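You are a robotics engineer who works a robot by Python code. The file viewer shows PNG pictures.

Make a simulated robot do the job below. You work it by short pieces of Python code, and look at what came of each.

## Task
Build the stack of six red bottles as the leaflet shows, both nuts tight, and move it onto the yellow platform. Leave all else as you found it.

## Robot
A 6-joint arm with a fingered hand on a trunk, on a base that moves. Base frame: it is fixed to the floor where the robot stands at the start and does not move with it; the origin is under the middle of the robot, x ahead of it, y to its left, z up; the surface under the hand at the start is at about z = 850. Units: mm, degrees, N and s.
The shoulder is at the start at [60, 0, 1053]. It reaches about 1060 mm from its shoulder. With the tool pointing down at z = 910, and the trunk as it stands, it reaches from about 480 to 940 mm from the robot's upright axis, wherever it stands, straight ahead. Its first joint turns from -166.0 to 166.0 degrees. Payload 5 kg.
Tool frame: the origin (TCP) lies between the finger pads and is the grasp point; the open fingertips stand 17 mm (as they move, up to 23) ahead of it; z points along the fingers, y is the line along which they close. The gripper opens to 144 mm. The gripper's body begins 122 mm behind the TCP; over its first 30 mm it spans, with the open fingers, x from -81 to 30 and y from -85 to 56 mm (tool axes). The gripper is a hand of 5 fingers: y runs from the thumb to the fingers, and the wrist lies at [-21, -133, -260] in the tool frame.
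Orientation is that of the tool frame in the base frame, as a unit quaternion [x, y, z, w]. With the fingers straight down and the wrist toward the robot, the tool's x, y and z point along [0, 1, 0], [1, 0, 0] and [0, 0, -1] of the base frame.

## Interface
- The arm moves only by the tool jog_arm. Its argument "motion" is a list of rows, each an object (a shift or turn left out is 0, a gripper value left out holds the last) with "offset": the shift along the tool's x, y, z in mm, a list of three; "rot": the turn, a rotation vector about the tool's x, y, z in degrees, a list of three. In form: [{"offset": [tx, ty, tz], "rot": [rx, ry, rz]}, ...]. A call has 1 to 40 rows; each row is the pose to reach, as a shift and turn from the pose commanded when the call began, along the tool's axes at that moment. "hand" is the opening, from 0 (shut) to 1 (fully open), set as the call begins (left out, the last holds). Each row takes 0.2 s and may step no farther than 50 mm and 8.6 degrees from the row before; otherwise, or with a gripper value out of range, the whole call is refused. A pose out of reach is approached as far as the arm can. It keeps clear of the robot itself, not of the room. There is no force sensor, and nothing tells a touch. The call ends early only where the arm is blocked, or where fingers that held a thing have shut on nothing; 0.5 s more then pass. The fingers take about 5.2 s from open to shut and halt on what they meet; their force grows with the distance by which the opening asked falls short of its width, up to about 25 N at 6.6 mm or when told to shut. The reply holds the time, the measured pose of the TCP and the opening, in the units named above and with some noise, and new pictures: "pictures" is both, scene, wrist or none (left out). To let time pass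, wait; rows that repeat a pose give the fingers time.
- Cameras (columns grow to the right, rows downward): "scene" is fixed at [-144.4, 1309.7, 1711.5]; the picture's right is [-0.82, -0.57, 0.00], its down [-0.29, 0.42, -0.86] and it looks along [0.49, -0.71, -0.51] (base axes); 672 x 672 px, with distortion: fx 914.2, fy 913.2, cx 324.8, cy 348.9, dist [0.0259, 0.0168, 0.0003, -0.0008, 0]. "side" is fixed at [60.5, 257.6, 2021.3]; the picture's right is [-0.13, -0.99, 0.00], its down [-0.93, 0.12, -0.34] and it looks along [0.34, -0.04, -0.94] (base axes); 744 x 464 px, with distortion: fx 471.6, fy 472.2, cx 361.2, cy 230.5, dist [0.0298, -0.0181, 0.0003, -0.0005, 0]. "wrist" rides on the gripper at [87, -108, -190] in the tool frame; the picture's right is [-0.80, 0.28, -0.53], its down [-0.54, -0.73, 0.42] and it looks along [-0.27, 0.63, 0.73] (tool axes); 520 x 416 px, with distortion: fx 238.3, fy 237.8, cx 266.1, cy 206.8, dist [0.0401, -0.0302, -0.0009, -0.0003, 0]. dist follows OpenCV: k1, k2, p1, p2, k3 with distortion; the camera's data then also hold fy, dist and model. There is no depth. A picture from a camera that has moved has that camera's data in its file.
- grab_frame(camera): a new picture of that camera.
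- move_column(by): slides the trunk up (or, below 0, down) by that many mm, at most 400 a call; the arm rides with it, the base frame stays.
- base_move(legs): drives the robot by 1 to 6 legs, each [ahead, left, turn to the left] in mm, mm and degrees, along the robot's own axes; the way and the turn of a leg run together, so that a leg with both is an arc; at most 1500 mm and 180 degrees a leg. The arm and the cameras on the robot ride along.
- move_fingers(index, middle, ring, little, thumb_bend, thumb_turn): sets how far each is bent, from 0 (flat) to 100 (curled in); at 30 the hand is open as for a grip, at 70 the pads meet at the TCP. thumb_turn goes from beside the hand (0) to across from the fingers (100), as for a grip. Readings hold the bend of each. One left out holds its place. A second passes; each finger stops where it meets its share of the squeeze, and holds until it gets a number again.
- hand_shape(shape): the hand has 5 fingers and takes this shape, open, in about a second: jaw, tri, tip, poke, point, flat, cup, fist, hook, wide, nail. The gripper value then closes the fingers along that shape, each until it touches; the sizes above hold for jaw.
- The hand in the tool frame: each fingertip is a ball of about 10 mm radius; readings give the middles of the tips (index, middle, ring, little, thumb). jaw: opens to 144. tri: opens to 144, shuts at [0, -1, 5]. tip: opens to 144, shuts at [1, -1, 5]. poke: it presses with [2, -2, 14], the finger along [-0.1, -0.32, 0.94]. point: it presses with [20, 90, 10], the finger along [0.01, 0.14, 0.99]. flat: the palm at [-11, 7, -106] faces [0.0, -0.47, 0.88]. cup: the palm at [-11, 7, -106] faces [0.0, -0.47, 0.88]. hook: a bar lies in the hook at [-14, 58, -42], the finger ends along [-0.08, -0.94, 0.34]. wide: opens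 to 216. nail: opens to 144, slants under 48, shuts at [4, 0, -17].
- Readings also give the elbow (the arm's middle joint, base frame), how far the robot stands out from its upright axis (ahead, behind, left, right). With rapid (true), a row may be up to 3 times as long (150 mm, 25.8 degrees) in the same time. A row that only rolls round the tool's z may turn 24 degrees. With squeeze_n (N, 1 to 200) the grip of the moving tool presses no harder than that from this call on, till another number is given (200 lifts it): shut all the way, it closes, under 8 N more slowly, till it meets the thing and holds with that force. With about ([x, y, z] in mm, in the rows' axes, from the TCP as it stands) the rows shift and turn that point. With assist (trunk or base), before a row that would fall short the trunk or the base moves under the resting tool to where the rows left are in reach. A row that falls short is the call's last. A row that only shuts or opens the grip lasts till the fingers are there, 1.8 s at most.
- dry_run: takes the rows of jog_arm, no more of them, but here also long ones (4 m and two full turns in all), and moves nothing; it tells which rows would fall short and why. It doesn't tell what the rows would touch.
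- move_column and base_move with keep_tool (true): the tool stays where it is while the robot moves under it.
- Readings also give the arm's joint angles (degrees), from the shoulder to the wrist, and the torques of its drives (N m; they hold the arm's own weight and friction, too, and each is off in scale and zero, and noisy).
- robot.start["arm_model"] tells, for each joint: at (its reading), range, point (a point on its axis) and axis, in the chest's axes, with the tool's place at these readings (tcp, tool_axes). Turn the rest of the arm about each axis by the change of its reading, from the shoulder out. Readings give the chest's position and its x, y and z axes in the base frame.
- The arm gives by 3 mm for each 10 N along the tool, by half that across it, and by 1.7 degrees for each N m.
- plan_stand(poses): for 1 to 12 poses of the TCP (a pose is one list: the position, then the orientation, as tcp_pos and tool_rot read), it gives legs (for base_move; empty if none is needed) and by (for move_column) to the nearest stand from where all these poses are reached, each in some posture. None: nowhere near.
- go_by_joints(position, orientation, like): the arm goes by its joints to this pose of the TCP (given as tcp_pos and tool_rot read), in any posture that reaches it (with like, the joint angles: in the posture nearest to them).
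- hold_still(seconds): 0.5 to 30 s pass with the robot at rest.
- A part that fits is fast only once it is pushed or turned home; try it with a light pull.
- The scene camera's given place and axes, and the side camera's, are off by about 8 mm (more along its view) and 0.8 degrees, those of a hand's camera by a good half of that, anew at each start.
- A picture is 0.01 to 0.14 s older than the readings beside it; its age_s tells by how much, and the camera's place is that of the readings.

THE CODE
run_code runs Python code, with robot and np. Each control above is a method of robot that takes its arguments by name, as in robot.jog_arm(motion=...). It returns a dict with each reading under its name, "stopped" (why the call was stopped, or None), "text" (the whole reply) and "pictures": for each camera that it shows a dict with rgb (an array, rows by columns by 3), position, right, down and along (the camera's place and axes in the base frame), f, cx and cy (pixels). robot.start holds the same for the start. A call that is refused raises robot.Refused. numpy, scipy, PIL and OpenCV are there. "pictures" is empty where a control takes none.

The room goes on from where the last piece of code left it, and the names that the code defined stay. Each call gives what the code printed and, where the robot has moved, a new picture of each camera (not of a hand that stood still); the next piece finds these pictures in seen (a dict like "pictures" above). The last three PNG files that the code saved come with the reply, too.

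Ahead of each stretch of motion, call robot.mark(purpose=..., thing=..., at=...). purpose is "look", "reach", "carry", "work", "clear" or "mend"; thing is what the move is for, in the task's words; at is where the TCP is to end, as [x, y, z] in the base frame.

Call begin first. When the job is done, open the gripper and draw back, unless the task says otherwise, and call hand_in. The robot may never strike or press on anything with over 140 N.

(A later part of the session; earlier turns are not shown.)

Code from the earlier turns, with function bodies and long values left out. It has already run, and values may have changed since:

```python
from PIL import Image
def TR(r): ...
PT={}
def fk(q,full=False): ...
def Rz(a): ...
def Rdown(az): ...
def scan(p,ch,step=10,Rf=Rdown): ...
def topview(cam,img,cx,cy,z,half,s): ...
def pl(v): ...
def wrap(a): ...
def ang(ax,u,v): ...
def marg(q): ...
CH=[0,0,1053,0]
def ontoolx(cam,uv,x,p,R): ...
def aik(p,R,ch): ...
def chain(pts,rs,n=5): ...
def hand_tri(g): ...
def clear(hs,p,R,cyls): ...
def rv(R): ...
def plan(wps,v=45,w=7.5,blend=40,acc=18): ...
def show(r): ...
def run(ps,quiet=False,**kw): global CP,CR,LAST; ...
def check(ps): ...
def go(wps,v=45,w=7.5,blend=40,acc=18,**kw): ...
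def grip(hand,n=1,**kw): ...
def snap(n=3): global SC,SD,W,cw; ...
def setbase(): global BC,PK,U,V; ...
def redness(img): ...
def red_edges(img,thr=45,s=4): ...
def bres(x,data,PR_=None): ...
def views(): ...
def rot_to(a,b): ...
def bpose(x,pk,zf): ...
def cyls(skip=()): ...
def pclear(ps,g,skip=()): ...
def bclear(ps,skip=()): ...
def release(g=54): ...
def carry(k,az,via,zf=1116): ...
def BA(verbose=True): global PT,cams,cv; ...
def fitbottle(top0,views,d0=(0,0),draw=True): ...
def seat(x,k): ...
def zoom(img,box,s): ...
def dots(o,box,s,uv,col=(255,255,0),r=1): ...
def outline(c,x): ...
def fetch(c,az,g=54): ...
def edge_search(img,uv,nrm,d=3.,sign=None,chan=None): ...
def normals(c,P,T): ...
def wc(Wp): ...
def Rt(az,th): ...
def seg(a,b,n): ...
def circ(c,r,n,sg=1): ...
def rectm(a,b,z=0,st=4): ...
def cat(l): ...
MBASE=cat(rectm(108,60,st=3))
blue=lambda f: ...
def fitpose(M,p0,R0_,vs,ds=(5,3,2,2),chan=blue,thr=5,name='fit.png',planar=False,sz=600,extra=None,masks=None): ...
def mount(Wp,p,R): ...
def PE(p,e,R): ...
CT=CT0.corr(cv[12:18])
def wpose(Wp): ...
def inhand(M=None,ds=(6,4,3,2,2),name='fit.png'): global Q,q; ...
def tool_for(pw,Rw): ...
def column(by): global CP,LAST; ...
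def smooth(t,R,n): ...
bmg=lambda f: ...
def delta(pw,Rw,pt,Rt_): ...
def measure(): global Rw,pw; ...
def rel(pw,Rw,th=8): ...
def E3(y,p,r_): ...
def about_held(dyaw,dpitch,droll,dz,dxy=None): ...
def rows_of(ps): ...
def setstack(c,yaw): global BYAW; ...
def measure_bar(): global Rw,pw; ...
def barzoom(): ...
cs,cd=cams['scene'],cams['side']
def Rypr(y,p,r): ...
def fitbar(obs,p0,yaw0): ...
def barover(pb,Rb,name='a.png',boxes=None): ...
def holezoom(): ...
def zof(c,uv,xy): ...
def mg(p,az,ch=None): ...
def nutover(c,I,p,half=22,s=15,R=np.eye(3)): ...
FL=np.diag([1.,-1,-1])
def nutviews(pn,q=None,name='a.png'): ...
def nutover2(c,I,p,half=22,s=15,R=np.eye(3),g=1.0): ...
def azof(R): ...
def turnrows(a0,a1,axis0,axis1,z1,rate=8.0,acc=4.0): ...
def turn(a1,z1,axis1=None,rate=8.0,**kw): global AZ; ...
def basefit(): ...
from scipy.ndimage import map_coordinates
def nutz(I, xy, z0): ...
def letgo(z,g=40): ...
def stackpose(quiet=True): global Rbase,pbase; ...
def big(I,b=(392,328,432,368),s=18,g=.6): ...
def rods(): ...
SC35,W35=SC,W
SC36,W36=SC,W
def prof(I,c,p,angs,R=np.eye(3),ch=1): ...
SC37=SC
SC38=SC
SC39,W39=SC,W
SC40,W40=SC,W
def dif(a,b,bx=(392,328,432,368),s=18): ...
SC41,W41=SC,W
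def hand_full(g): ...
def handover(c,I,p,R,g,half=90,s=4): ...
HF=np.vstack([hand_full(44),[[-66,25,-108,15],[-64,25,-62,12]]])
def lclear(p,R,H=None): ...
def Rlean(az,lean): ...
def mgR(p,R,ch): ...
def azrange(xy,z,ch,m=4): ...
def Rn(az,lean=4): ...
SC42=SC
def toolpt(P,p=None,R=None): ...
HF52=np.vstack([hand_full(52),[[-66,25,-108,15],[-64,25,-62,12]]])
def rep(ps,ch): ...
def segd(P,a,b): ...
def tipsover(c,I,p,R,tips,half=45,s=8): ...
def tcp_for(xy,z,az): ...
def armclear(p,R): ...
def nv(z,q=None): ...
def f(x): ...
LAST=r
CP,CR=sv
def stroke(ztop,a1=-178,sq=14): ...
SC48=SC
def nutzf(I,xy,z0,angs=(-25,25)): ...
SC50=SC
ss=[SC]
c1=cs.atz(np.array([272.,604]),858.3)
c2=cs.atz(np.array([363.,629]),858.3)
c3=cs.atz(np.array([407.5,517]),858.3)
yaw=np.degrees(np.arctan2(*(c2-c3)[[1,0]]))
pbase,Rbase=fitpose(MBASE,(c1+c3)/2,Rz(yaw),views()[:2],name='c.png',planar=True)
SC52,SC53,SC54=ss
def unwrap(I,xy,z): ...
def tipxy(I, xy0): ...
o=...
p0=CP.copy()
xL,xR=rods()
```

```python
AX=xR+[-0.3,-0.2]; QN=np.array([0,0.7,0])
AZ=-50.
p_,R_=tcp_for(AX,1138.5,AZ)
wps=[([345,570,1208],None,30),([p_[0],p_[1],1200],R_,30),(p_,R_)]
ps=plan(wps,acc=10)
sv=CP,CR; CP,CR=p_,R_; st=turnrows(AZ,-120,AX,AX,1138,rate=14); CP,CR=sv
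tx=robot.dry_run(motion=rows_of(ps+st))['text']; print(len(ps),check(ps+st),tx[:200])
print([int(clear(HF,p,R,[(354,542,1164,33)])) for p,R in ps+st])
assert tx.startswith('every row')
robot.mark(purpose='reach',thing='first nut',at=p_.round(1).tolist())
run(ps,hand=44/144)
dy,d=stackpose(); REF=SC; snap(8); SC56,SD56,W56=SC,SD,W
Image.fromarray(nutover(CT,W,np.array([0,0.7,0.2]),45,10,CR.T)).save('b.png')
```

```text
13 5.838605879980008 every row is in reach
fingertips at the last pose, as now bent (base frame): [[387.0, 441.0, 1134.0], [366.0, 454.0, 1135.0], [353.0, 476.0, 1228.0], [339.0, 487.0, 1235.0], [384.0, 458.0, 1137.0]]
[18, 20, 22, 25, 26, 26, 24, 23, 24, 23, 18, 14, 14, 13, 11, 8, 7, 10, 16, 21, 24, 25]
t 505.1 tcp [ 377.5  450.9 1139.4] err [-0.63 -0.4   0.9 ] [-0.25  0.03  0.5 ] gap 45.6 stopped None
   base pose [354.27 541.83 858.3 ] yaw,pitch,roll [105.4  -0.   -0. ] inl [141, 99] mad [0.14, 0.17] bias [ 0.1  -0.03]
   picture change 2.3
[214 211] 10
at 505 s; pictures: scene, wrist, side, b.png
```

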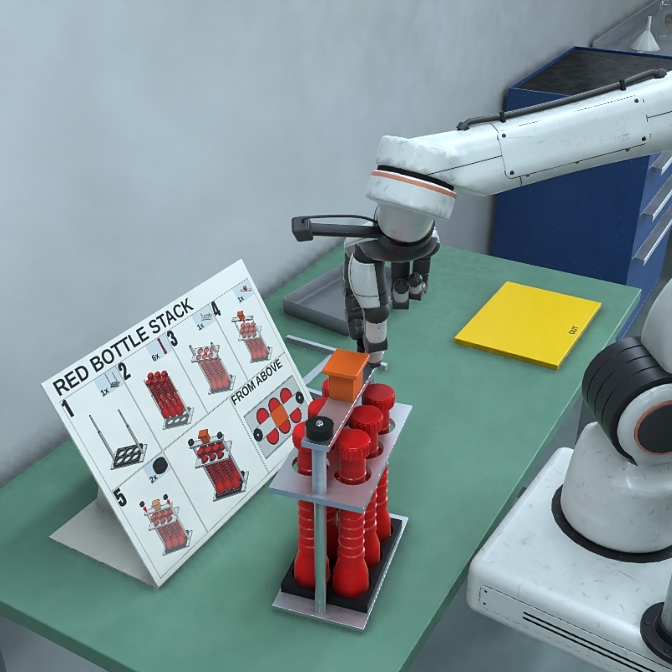

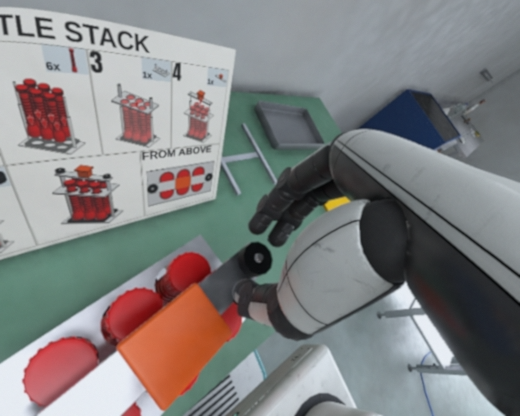

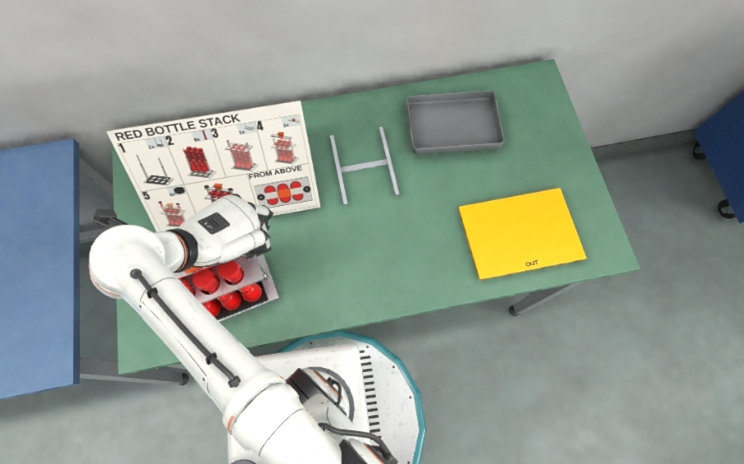

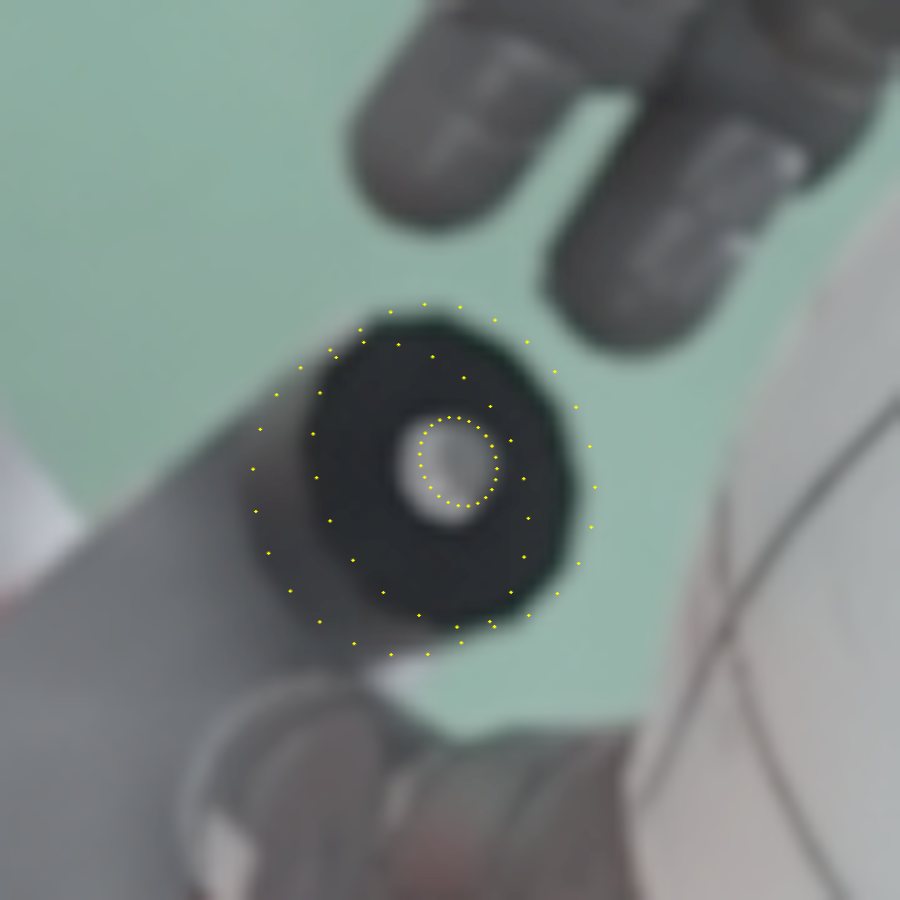

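```python
robot.mark(purpose='work',thing='first nut',at=CP.round(1).tolist())
AX=AX+[0.4,0.5]
p_,R_=tcp_for(AX,1137.9,AZ)
run([(p_,R_)],hand=13/144,squeeze_n=200,quiet=True)
if LAST['finger_gap']>25: grip(13/144)
show(LAST); e0=rv(TR(LAST)[1]@CR.T)[2]; print(LAST['fingertips'],LAST['joint torques'])
ws=[]
for a1 in (-68,-80,-90):
    r=turn(a1,1137.6,axis1=AX+[0.2,0.7],rate=5)
    dy,d=stackpose(); REF=SC; snap(6); ws.append(W)
    e=rv(TR(r)[1]@CR.T)[2]; th=r['fingertips'][4]
    if abs(dy)>1.0 or e>1.5 or th[0]<-8 or th[2]<1.5 or r['finger_gap']<17: break
Image.fromarray(np.hstack([nutover(CT,w_,np.array([0,1.0,-0.3]),36,7,FL) for w_ in ws])).save('b.png')
```

```text
t 506.4 tcp [ 378.1  452.6 1139.2] err [-0.43  0.8   1.3 ] [-0.36 -0.01  0.24] gap 21.0 stopped None
[[12.2, 19.4, 6.5], [-13.0, 19.9, 4.8], [-34.9, -9.8, -85.2], [-50.4, -10.4, -93.9], [0.8, -23.3, 3.8]] [1.55, -5.85, 1.39, -15.46, -2.48, -0.73, -0.07]
t 507.9 tcp [ 378.8  452.5 1138.6] err [-0.12 -0.12  1.  ] [-0.38  0.16  0.49] gap 18.8 stopped None
[0.68, -8.54, 0.39, -13.13, -1.34, 0.46, 0.07] [[13.9, 15.9, 5.5], [-12.4, 20.5, 7.0]] [-3.6, -21.4, 3.2]
   base pose [354.25 541.83 858.3 ] yaw,pitch,roll [105.4  -0.   -0. ] inl [137, 102] mad [0.14, 0.15] bias [ 0.09 -0.04]
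   picture change 1.1
t 509.0 tcp [ 379.2  452.5 1138.6] err [ 0.14 -0.16  1.  ] [-0.12  0.1   1.14] gap 19.6 stopped None
[0.7, -10.1, 0.87, -14.12, -1.22, 0.8, 0.22] [[13.4, 16.4, 5.1], [-11.0, 20.7, 6.3]] [-3.6, -21.4, 3.2]
   base pose [353.46 541.29 858.3 ] yaw,pitch,roll [104.77  -0.    -0.  ] inl [142, 101] mad [0.15, 0.14] bias [ 0.06 -0.09]
   picture change 2.9
t 510.0 tcp [ 378.9  453.2 1138.2] err [-0.28  0.53  0.6 ] [-0.23  0.34  1.38] gap 19.7 stopped None
[0.38, -11.34, 0.41, -14.56, -0.93, 0.82, 0.44] [[13.4, 16.4, 5.1], [-12.9, 22.1, 5.4]] [-4.0, -21.7, 2.7]
   base pose [352.46 540.76 858.3 ] yaw,pitch,roll [104.01  -0.    -0.  ] inl [140, 95] mad [0.14, 0.16] bias [ 0.03 -0.09]
   picture change 3.7
[223 220] 7
[223 220] 7
[223 220] 7
at 510 s; pictures: scene, wrist, side, b.png
```

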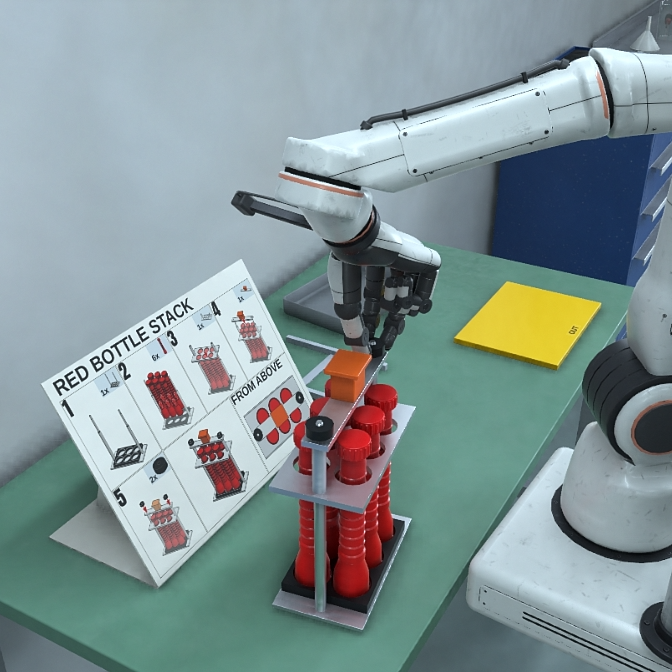

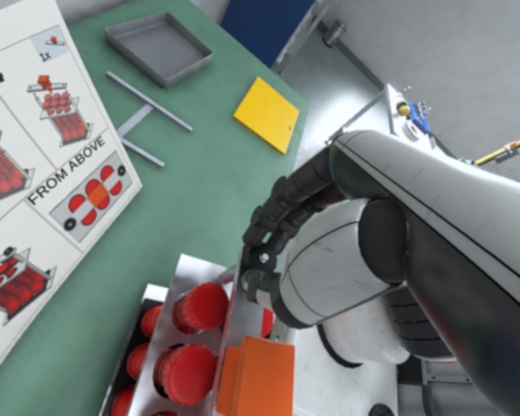

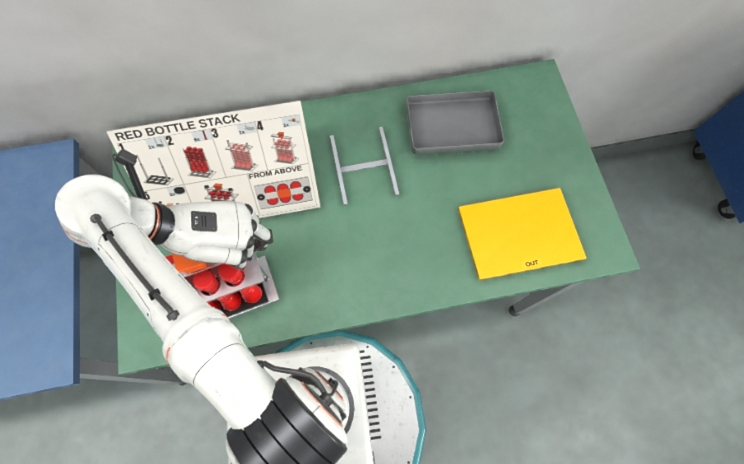

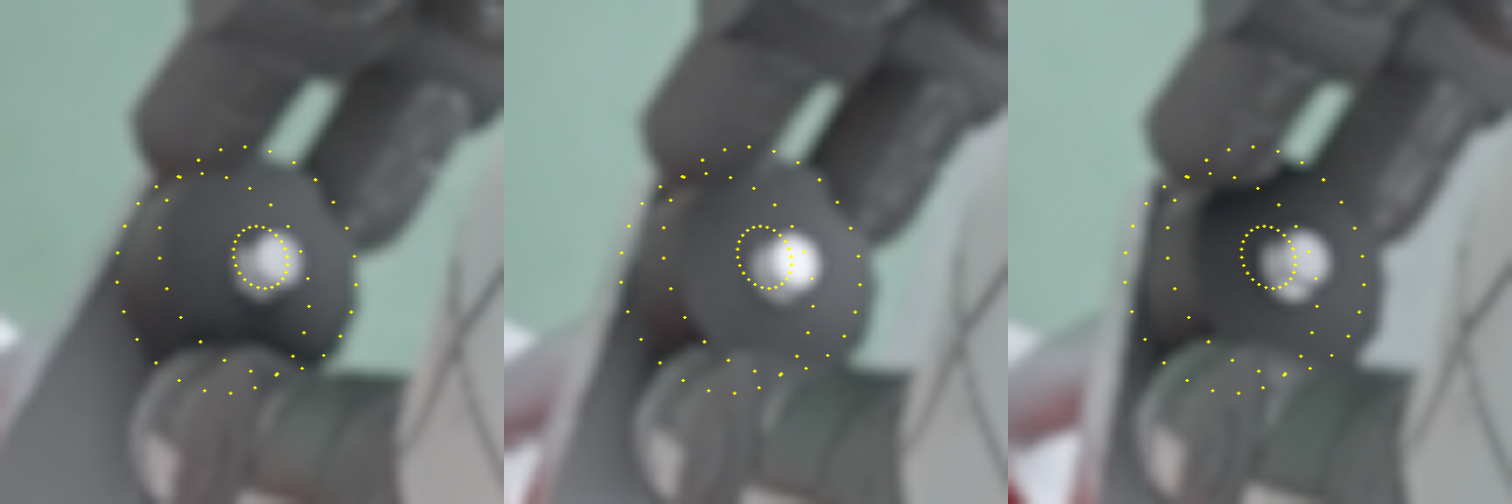

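```python
robot.mark(purpose='clear',thing='first nut',at=[379,452,1200])
AZ=-88.; p_,R_=tcp_for(AX+[0.2,0.3],1138.8,AZ)
run([(p_,R_)],hand=42/144,quiet=True)
if LAST['finger_gap']<36: grip(42/144)
dy,d=stackpose(); REF=SC
print('H rest',cd.atz(np.array([345.,204]),865),cd.atz(np.array([397.,194]),865),'platform',[PT[k] for k in('y_FL','y_FR','y_NL','y_NR')])
hcx=pbase[:2]-.3; yaw=np.degrees(np.arctan2(Rbase[1,0],Rbase[0,0])); print(hcx,yaw)
RH=Rdown(yaw-90); pH=np.r_[hcx,1146]+RH@[0.4,1.0,0]
wps=[(CP+[0,0,58],Rdown(-84),25),([pH[0],pH[1],1205],RH,20),(pH+[0,0,38],RH)]
ps=plan(wps,acc=12); print(len(ps),check(ps),[int(clear(HF52,p,R,[(*hcx,1164,33)])) for p,R in ps])
PC=np.mean([PT[k] for k in('y_FL','y_FR','y_NL','y_NR')],0); RP=Rdown(4.3)
carry=[(pH,RH),(pH+[0,0,45],RH),([410,440,1192],Rdown(9)),([425,300,1192],RP),([425,100,1192],RP),([PC[0],PC[1],1192],RP),([PC[0],PC[1],1150],RP)]
carry=[(np.array(p,float),R) for p,R in carry]
print([mgR(p,R,CH) for p,R in carry])
print(robot.dry_run(motion=rows_of(ps+carry))['text'])
```

```text
t 511.6 tcp [ 378.3  453.9 1139.8] err [-0.86  1.63  1.  ] [-0.23  0.23  0.06] gap 42.6 stopped None
   base pose [352.45 540.73 858.3 ] yaw,pitch,roll [103.98  -0.    -0.  ] inl [137, 97] mad [0.13, 0.15] bias [ 0.03 -0.11]
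   picture change 0.7
H rest [549.2 232.3 865. ] [561.   92.2 865. ] platform [array([508.5, -63.4, 860.4]), array([ 528.9, -343.7,  860.4]), array([309.1, -78.5, 860.4]), array([ 330.2, -357. ,  860.4])]
[352.2 540.4] 103.9807774734316
19 16.066505479409045 [6, 11, 18, 18, 19, 19, 20, 20, 21, 21, 22, 23, 23, 24, 24, 23, 22, 11, 5]
[10, 17, 18, 20, 35, 51, 58]
would fall short: row 22, 23, 24, 25, 26 (row 22: the arm would meet the robot's body; short by 50.0 mm and 3.0 degrees; another posture of the arm reaches the last pose; with assist the robot looks for a place from which the rows are in reach)
fingertips at the last pose, as now bent (base frame): [[453.0, -195.0, 1146.0], [456.0, -219.0, 1146.0], [416.0, -245.0, 1234.0], [416.0, -262.0, 1244.0], [391.0, -213.0, 1148.0]]
at 512 s; pictures: scene, wrist, side
```

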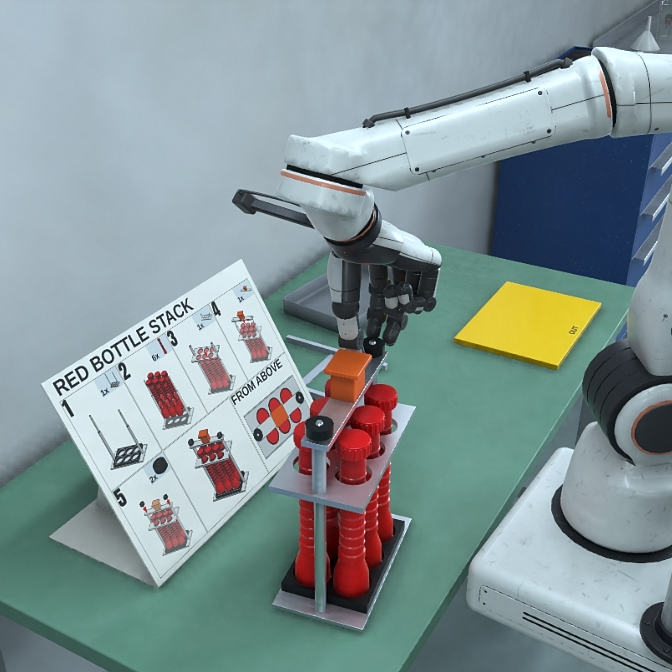

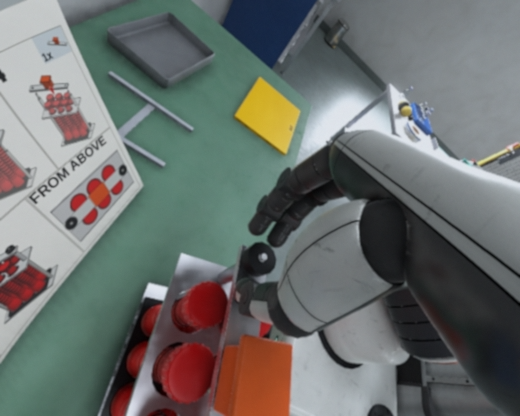

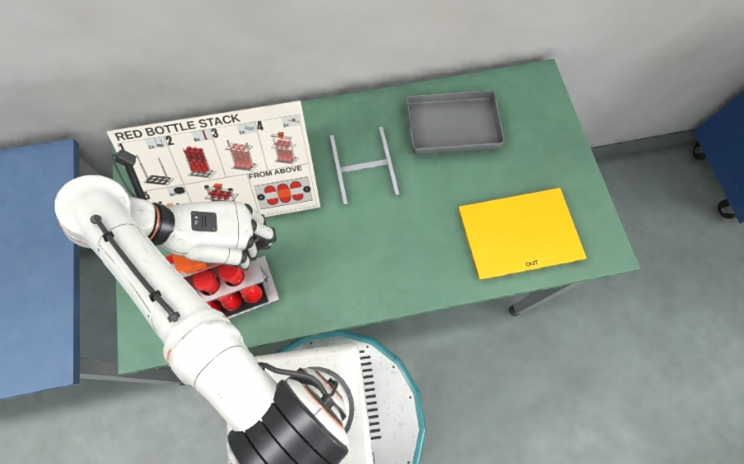

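```python
SB=np.array([[x,y,z,0] for x in np.linspace(-108,108,10) for y in(-60,60) for z in(295,240,104)])
def trial(xm,zt,y1=480):
    global CP,CR
    sv=CP,CR; CP,CR=pH+[0,0,25],RH
    w=[([xm,y1,zt],Rdown(5),70),([xm,200,zt],RP,100),([PC[0],PC[1],1190],RP)]
    c=plan(w,v=45,acc=45); CP,CR=sv
    tx=robot.dry_run(motion=rows_of(ps[::2]+[(pH,RH),(pH+[0,0,25],RH)]+c))['text']
    print(xm,zt,y1,len(c),int(check(c)),'leaflet',int(min(lclear(p,R,SB) for p,R in c)),tx[:110].split('\n')[0])
for xm,zt,y1 in((440,1200,480),(455,1200,480),(455,1225,480),(470,1225,480),(470,1225,510),(485,1240,510)): trial(xm,zt,y1)
```

```text
440 1200 480 19 15 leaflet 61 would fall short: row 21, 22, 23, 24, 25, 26, 27, 28, 29, 30, 31 (row 21: the arm would meet the robot's body;
455 1200 480 19 15 leaflet 48 every row is in reach
455 1225 480 19 16 leaflet 61 every row is in reach
470 1225 480 20 16 leaflet 48 every row is in reach
470 1225 510 20 16 leaflet 46 every row is in reach
485 1240 510 21 16 leaflet 40 every row is in reach
at 512 s; pictures: scene, wrist, side
```

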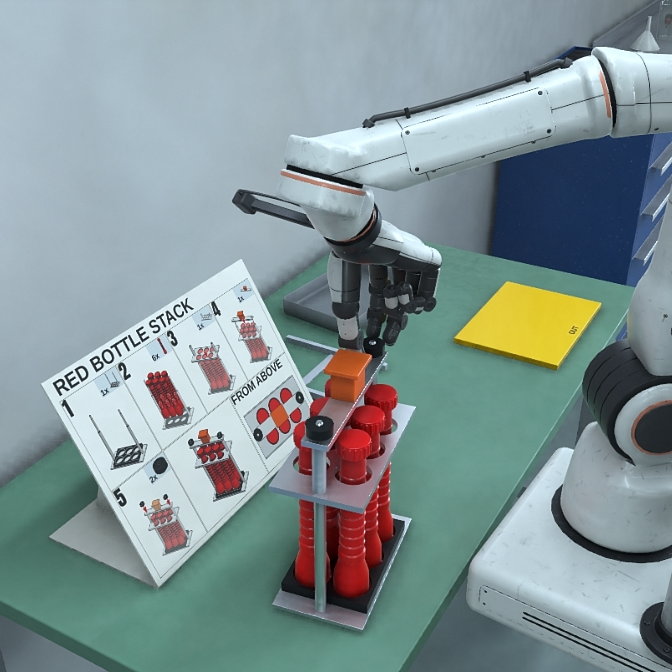

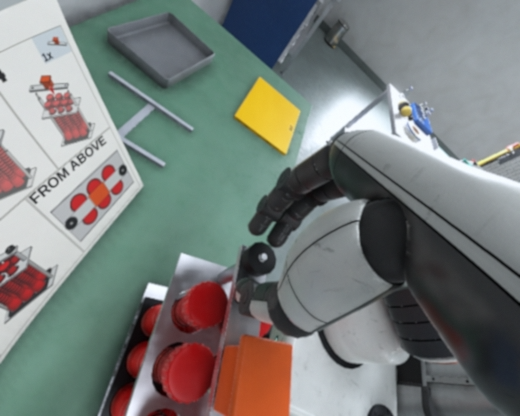

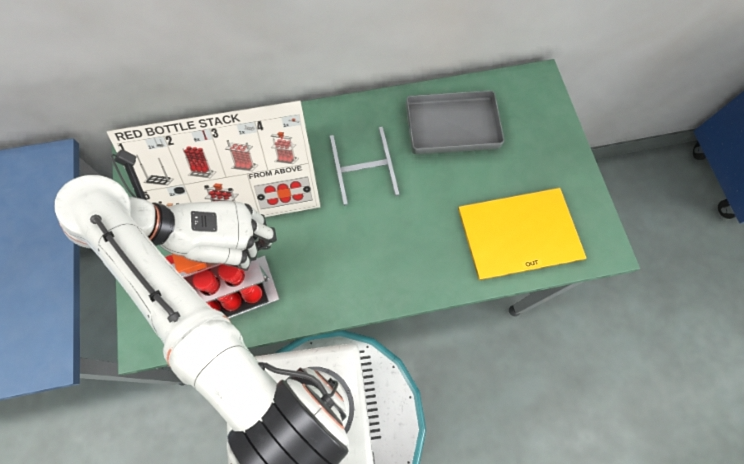

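```python
robot.mark(purpose='reach',thing='stack of six red bottles',at=pH.round(1).tolist())
run(ps,hand=58/144)
dy,d=stackpose(); snap(8); SC57,SD57=SC,SD
def flangeover(name='b.png'):
    Pf=np.array([np.r_[hcx,1163.6]+Rz(yaw-.3)@[x,y,0] for x in np.linspace(-26,26,14) for y in(-20,20)]+[np.r_[hcx,1163.6]+Rz(yaw-.3)@[x,y,0] for y in np.linspace(-20,20,11) for x in(-26,26)])
    uv=CT.proj(toolpt(Pf)); u=uv.mean(0).astype(int); b=np.r_[u-55,u+55]; im=zoom(W['rgb'],b,9).copy(); dots(im,b,9,uv,(0,0,255),2); Image.fromarray(im).save(name)
flangeover()
Image.fromarray(zoom(SC['rgb'],(255,320,435,640),4)).save('a.png')
```

```text
t 516.5 tcp [ 353.6  542.6 1183.7] err [ 0.58  1.54 -0.3 ] [-0.2   0.3   0.24] gap 57.9 stopped None
   base pose [352.44 540.72 858.3 ] yaw,pitch,roll [103.99  -0.    -0.  ] inl [139, 102] mad [0.14, 0.15] bias [ 0.03 -0.13]
   picture change 1.4
at 517 s; pictures: scene, wrist, side, b.png, a.png
```

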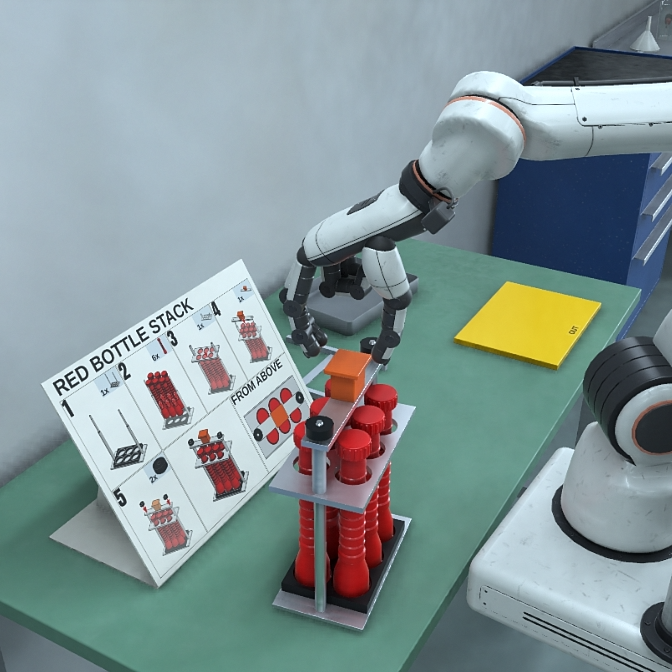

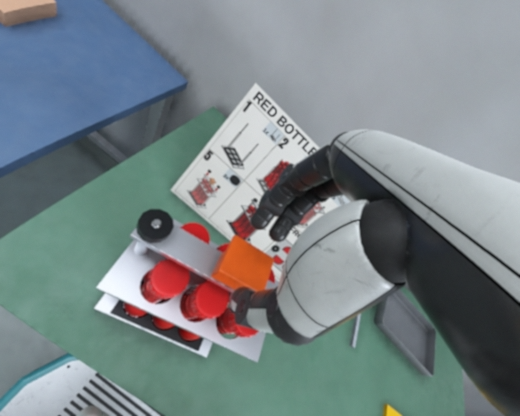

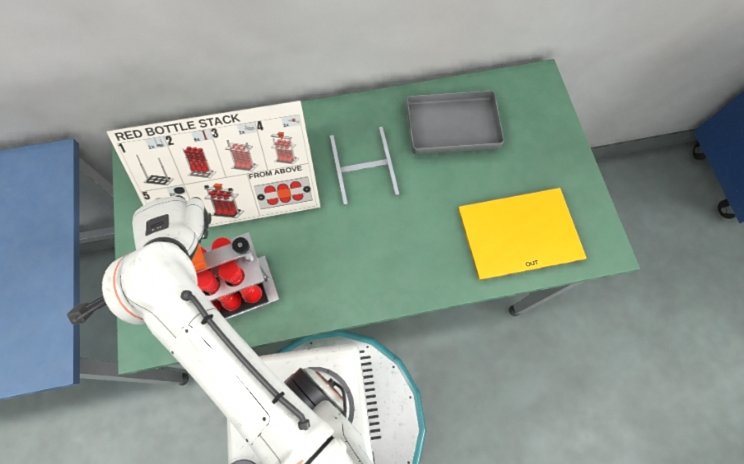

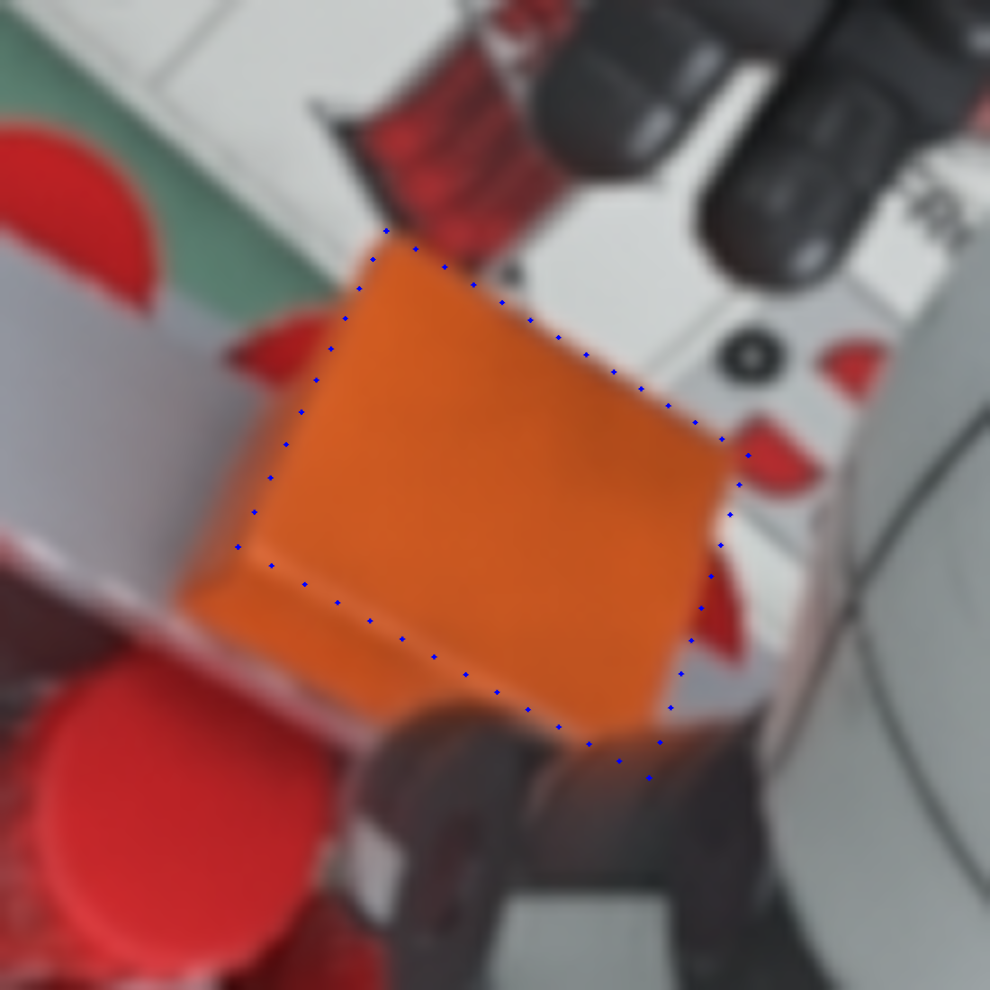

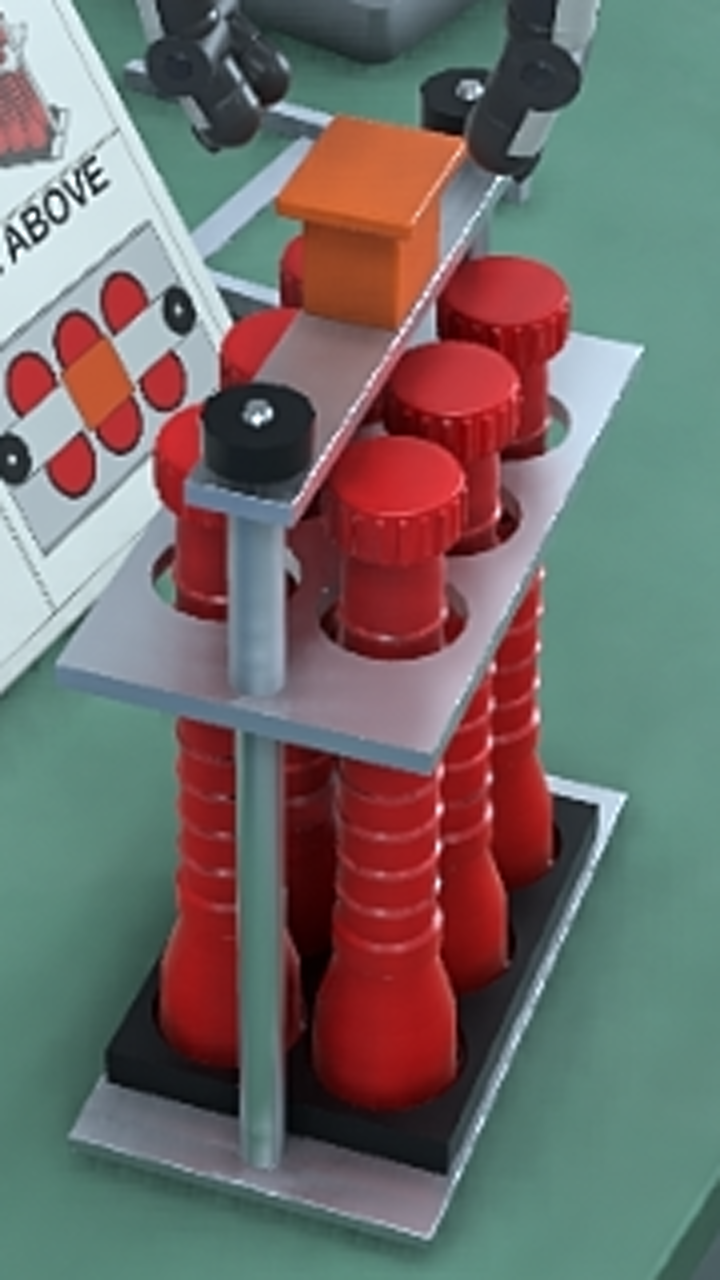

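```python
run(smooth(pH,RH,5))
grip(0,squeeze_n=200)
if LAST['finger_gap']>30: grip(0)
print(LAST['fingertips'],LAST['joint torques'])
snap(4); W58=W; SC58=SC
robot.mark(purpose='carry',thing='stack of six red bottles',at=[round(PC[0]),round(PC[1]),1154])
run(smooth(pH+[0,0,28],RH,7))
print(LAST['fingertips'],LAST['joint torques'])
snap(6); W59=W; SC59=SC
Image.fromarray(np.hstack([zoom(w_['rgb'],(90,180,320,380),3) for w_ in(W58,W59)])).save('b.png')
Image.fromarray(np.hstack([zoom(s_['rgb'],(290,310,410,450),6) for s_ in(SC58,SC59)])).save('a.png')
pl,Rl=fitpose(MBASE,pbase+[0,0,20],Rbase,views()[:2],ds=(8,5,3,2,2),name='c.png',planar=False)
```

```text
t 518.0 tcp [ 353.2  540.  1148.1] err [ 0.18 -1.06  2.1 ] [-0.2   0.3   0.24] gap 57.9 stopped None
t 520.7 tcp [ 352.3  542.3 1146.2] err [-0.72  1.24  0.2 ] [ 0.11 -0.23  0.24] gap 26.2 stopped None
[[11.5, 21.8, 6.6], [-13.5, 21.7, 5.3], [-35.7, -7.7, -91.7], [-52.3, -8.7, -98.3], [1.0, -23.6, 4.2]] [1.5, -4.52, 0.91, -19.04, -1.12, -2.59, 0.1]
t 523.3 tcp [ 353.3  541.5 1175. ] err [0.28 0.44 1.  ] [-0.18  0.14  0.24] gap 24.9 stopped None
[[11.5, 21.8, 6.6], [-13.0, 21.5, 5.7], [-35.2, -7.0, -93.0], [-52.3, -8.3, -99.4], [1.0, -23.6, 4.2]] [0.46, -9.7, 0.59, -26.18, -1.39, -4.14, 0.34]
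pose [338.93 541.25 884.21] yaw,pitch,roll [103.05   0.46   2.8 ] inl [130, 92] mad [0.13, 0.09] bias [0.27 0.2 ]
at 524 s; pictures: scene, wrist, side, b.png, a.png, c.png
```

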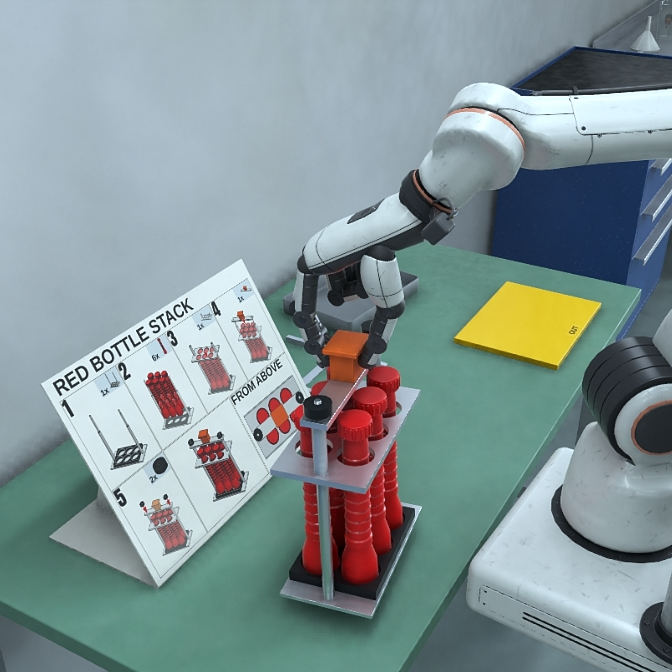

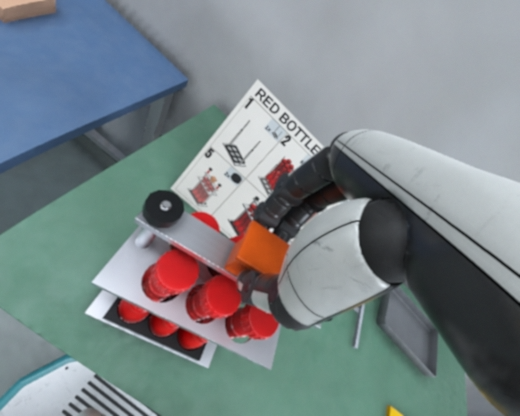

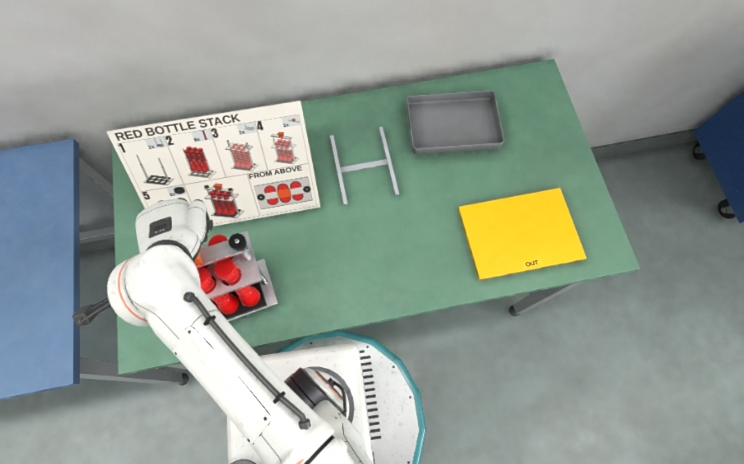

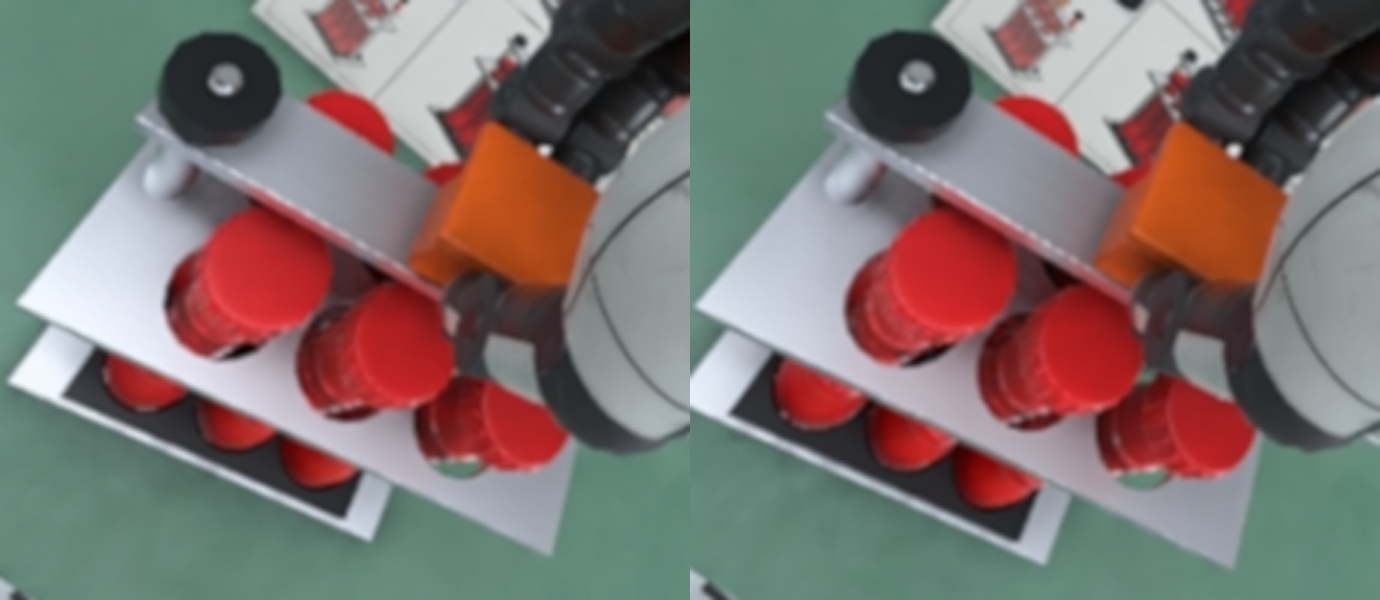

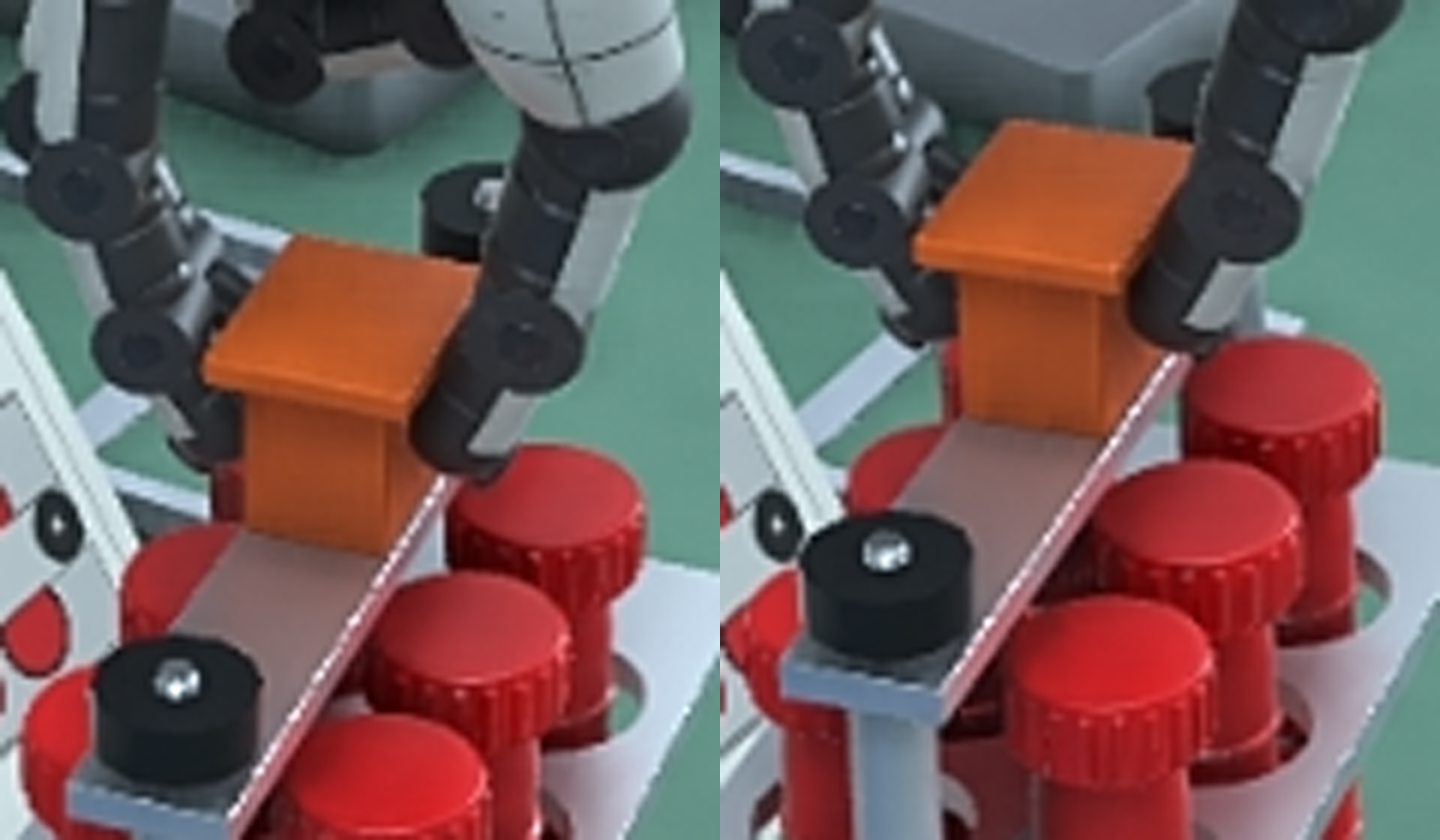

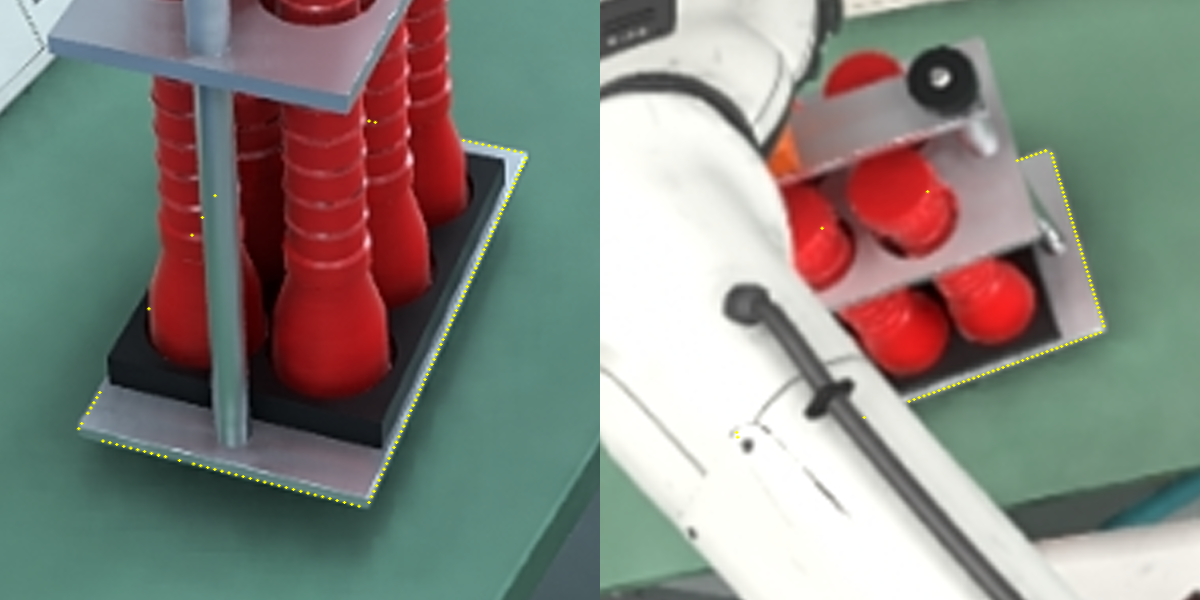

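```python
RP=Rdown(5.2)
w=[([462,485,1214],Rdown(6),70),([462,200,1214],RP,120),([PC[0],PC[1],1192],RP)]
c=plan(w,v=30,acc=4)
tx=robot.dry_run(motion=rows_of(c))['text']; print(len(c),check(c),min(lclear(p,R,SB) for p,R in c),tx[:100])
assert tx.startswith('every row') and len(c)<=40
run(c)
print(LAST['fingertips'],LAST['joint torques'])
snap(6); W60=W
Image.fromarray(np.hstack([zoom(w_['rgb'],(70,180,320,390),3) for w_ in(W59,W60)])).save('b.png')
pl,Rl=fitpose(MBASE,np.array([PC[0]-14,PC[1],901]),Rypr(94.3,0.4,2.8),views()[:2],ds=(8,5,3,2,2),name='c.png',planar=False)
```

```text
35 14.837484269958338 48.01921233274333 every row is in reach
fingertips at the last pose, as now bent (base frame): [[444.0, -196.0, 1188.0
t 531.8 tcp [ 423.  -209.6 1195.2] err [3.83 1.07 3.2 ] [-0.09  0.24  0.23] gap 24.9 stopped None
[[11.5, 21.8, 6.6], [-13.0, 21.5, 5.7], [-35.2, -7.0, -93.0], [-52.3, -8.3, -99.4], [1.0, -23.6, 4.2]] [0.62, -43.16, 0.74, -22.88, 4.25, 1.73, 0.34]
pose [ 407.22 -205.51  905.53] yaw,pitch,roll [93.38  1.68  2.47] inl [124, 63] mad [0.18, 0.34] bias [0.36 0.02]
at 533 s; pictures: scene, wrist, side, b.png, c.png
```

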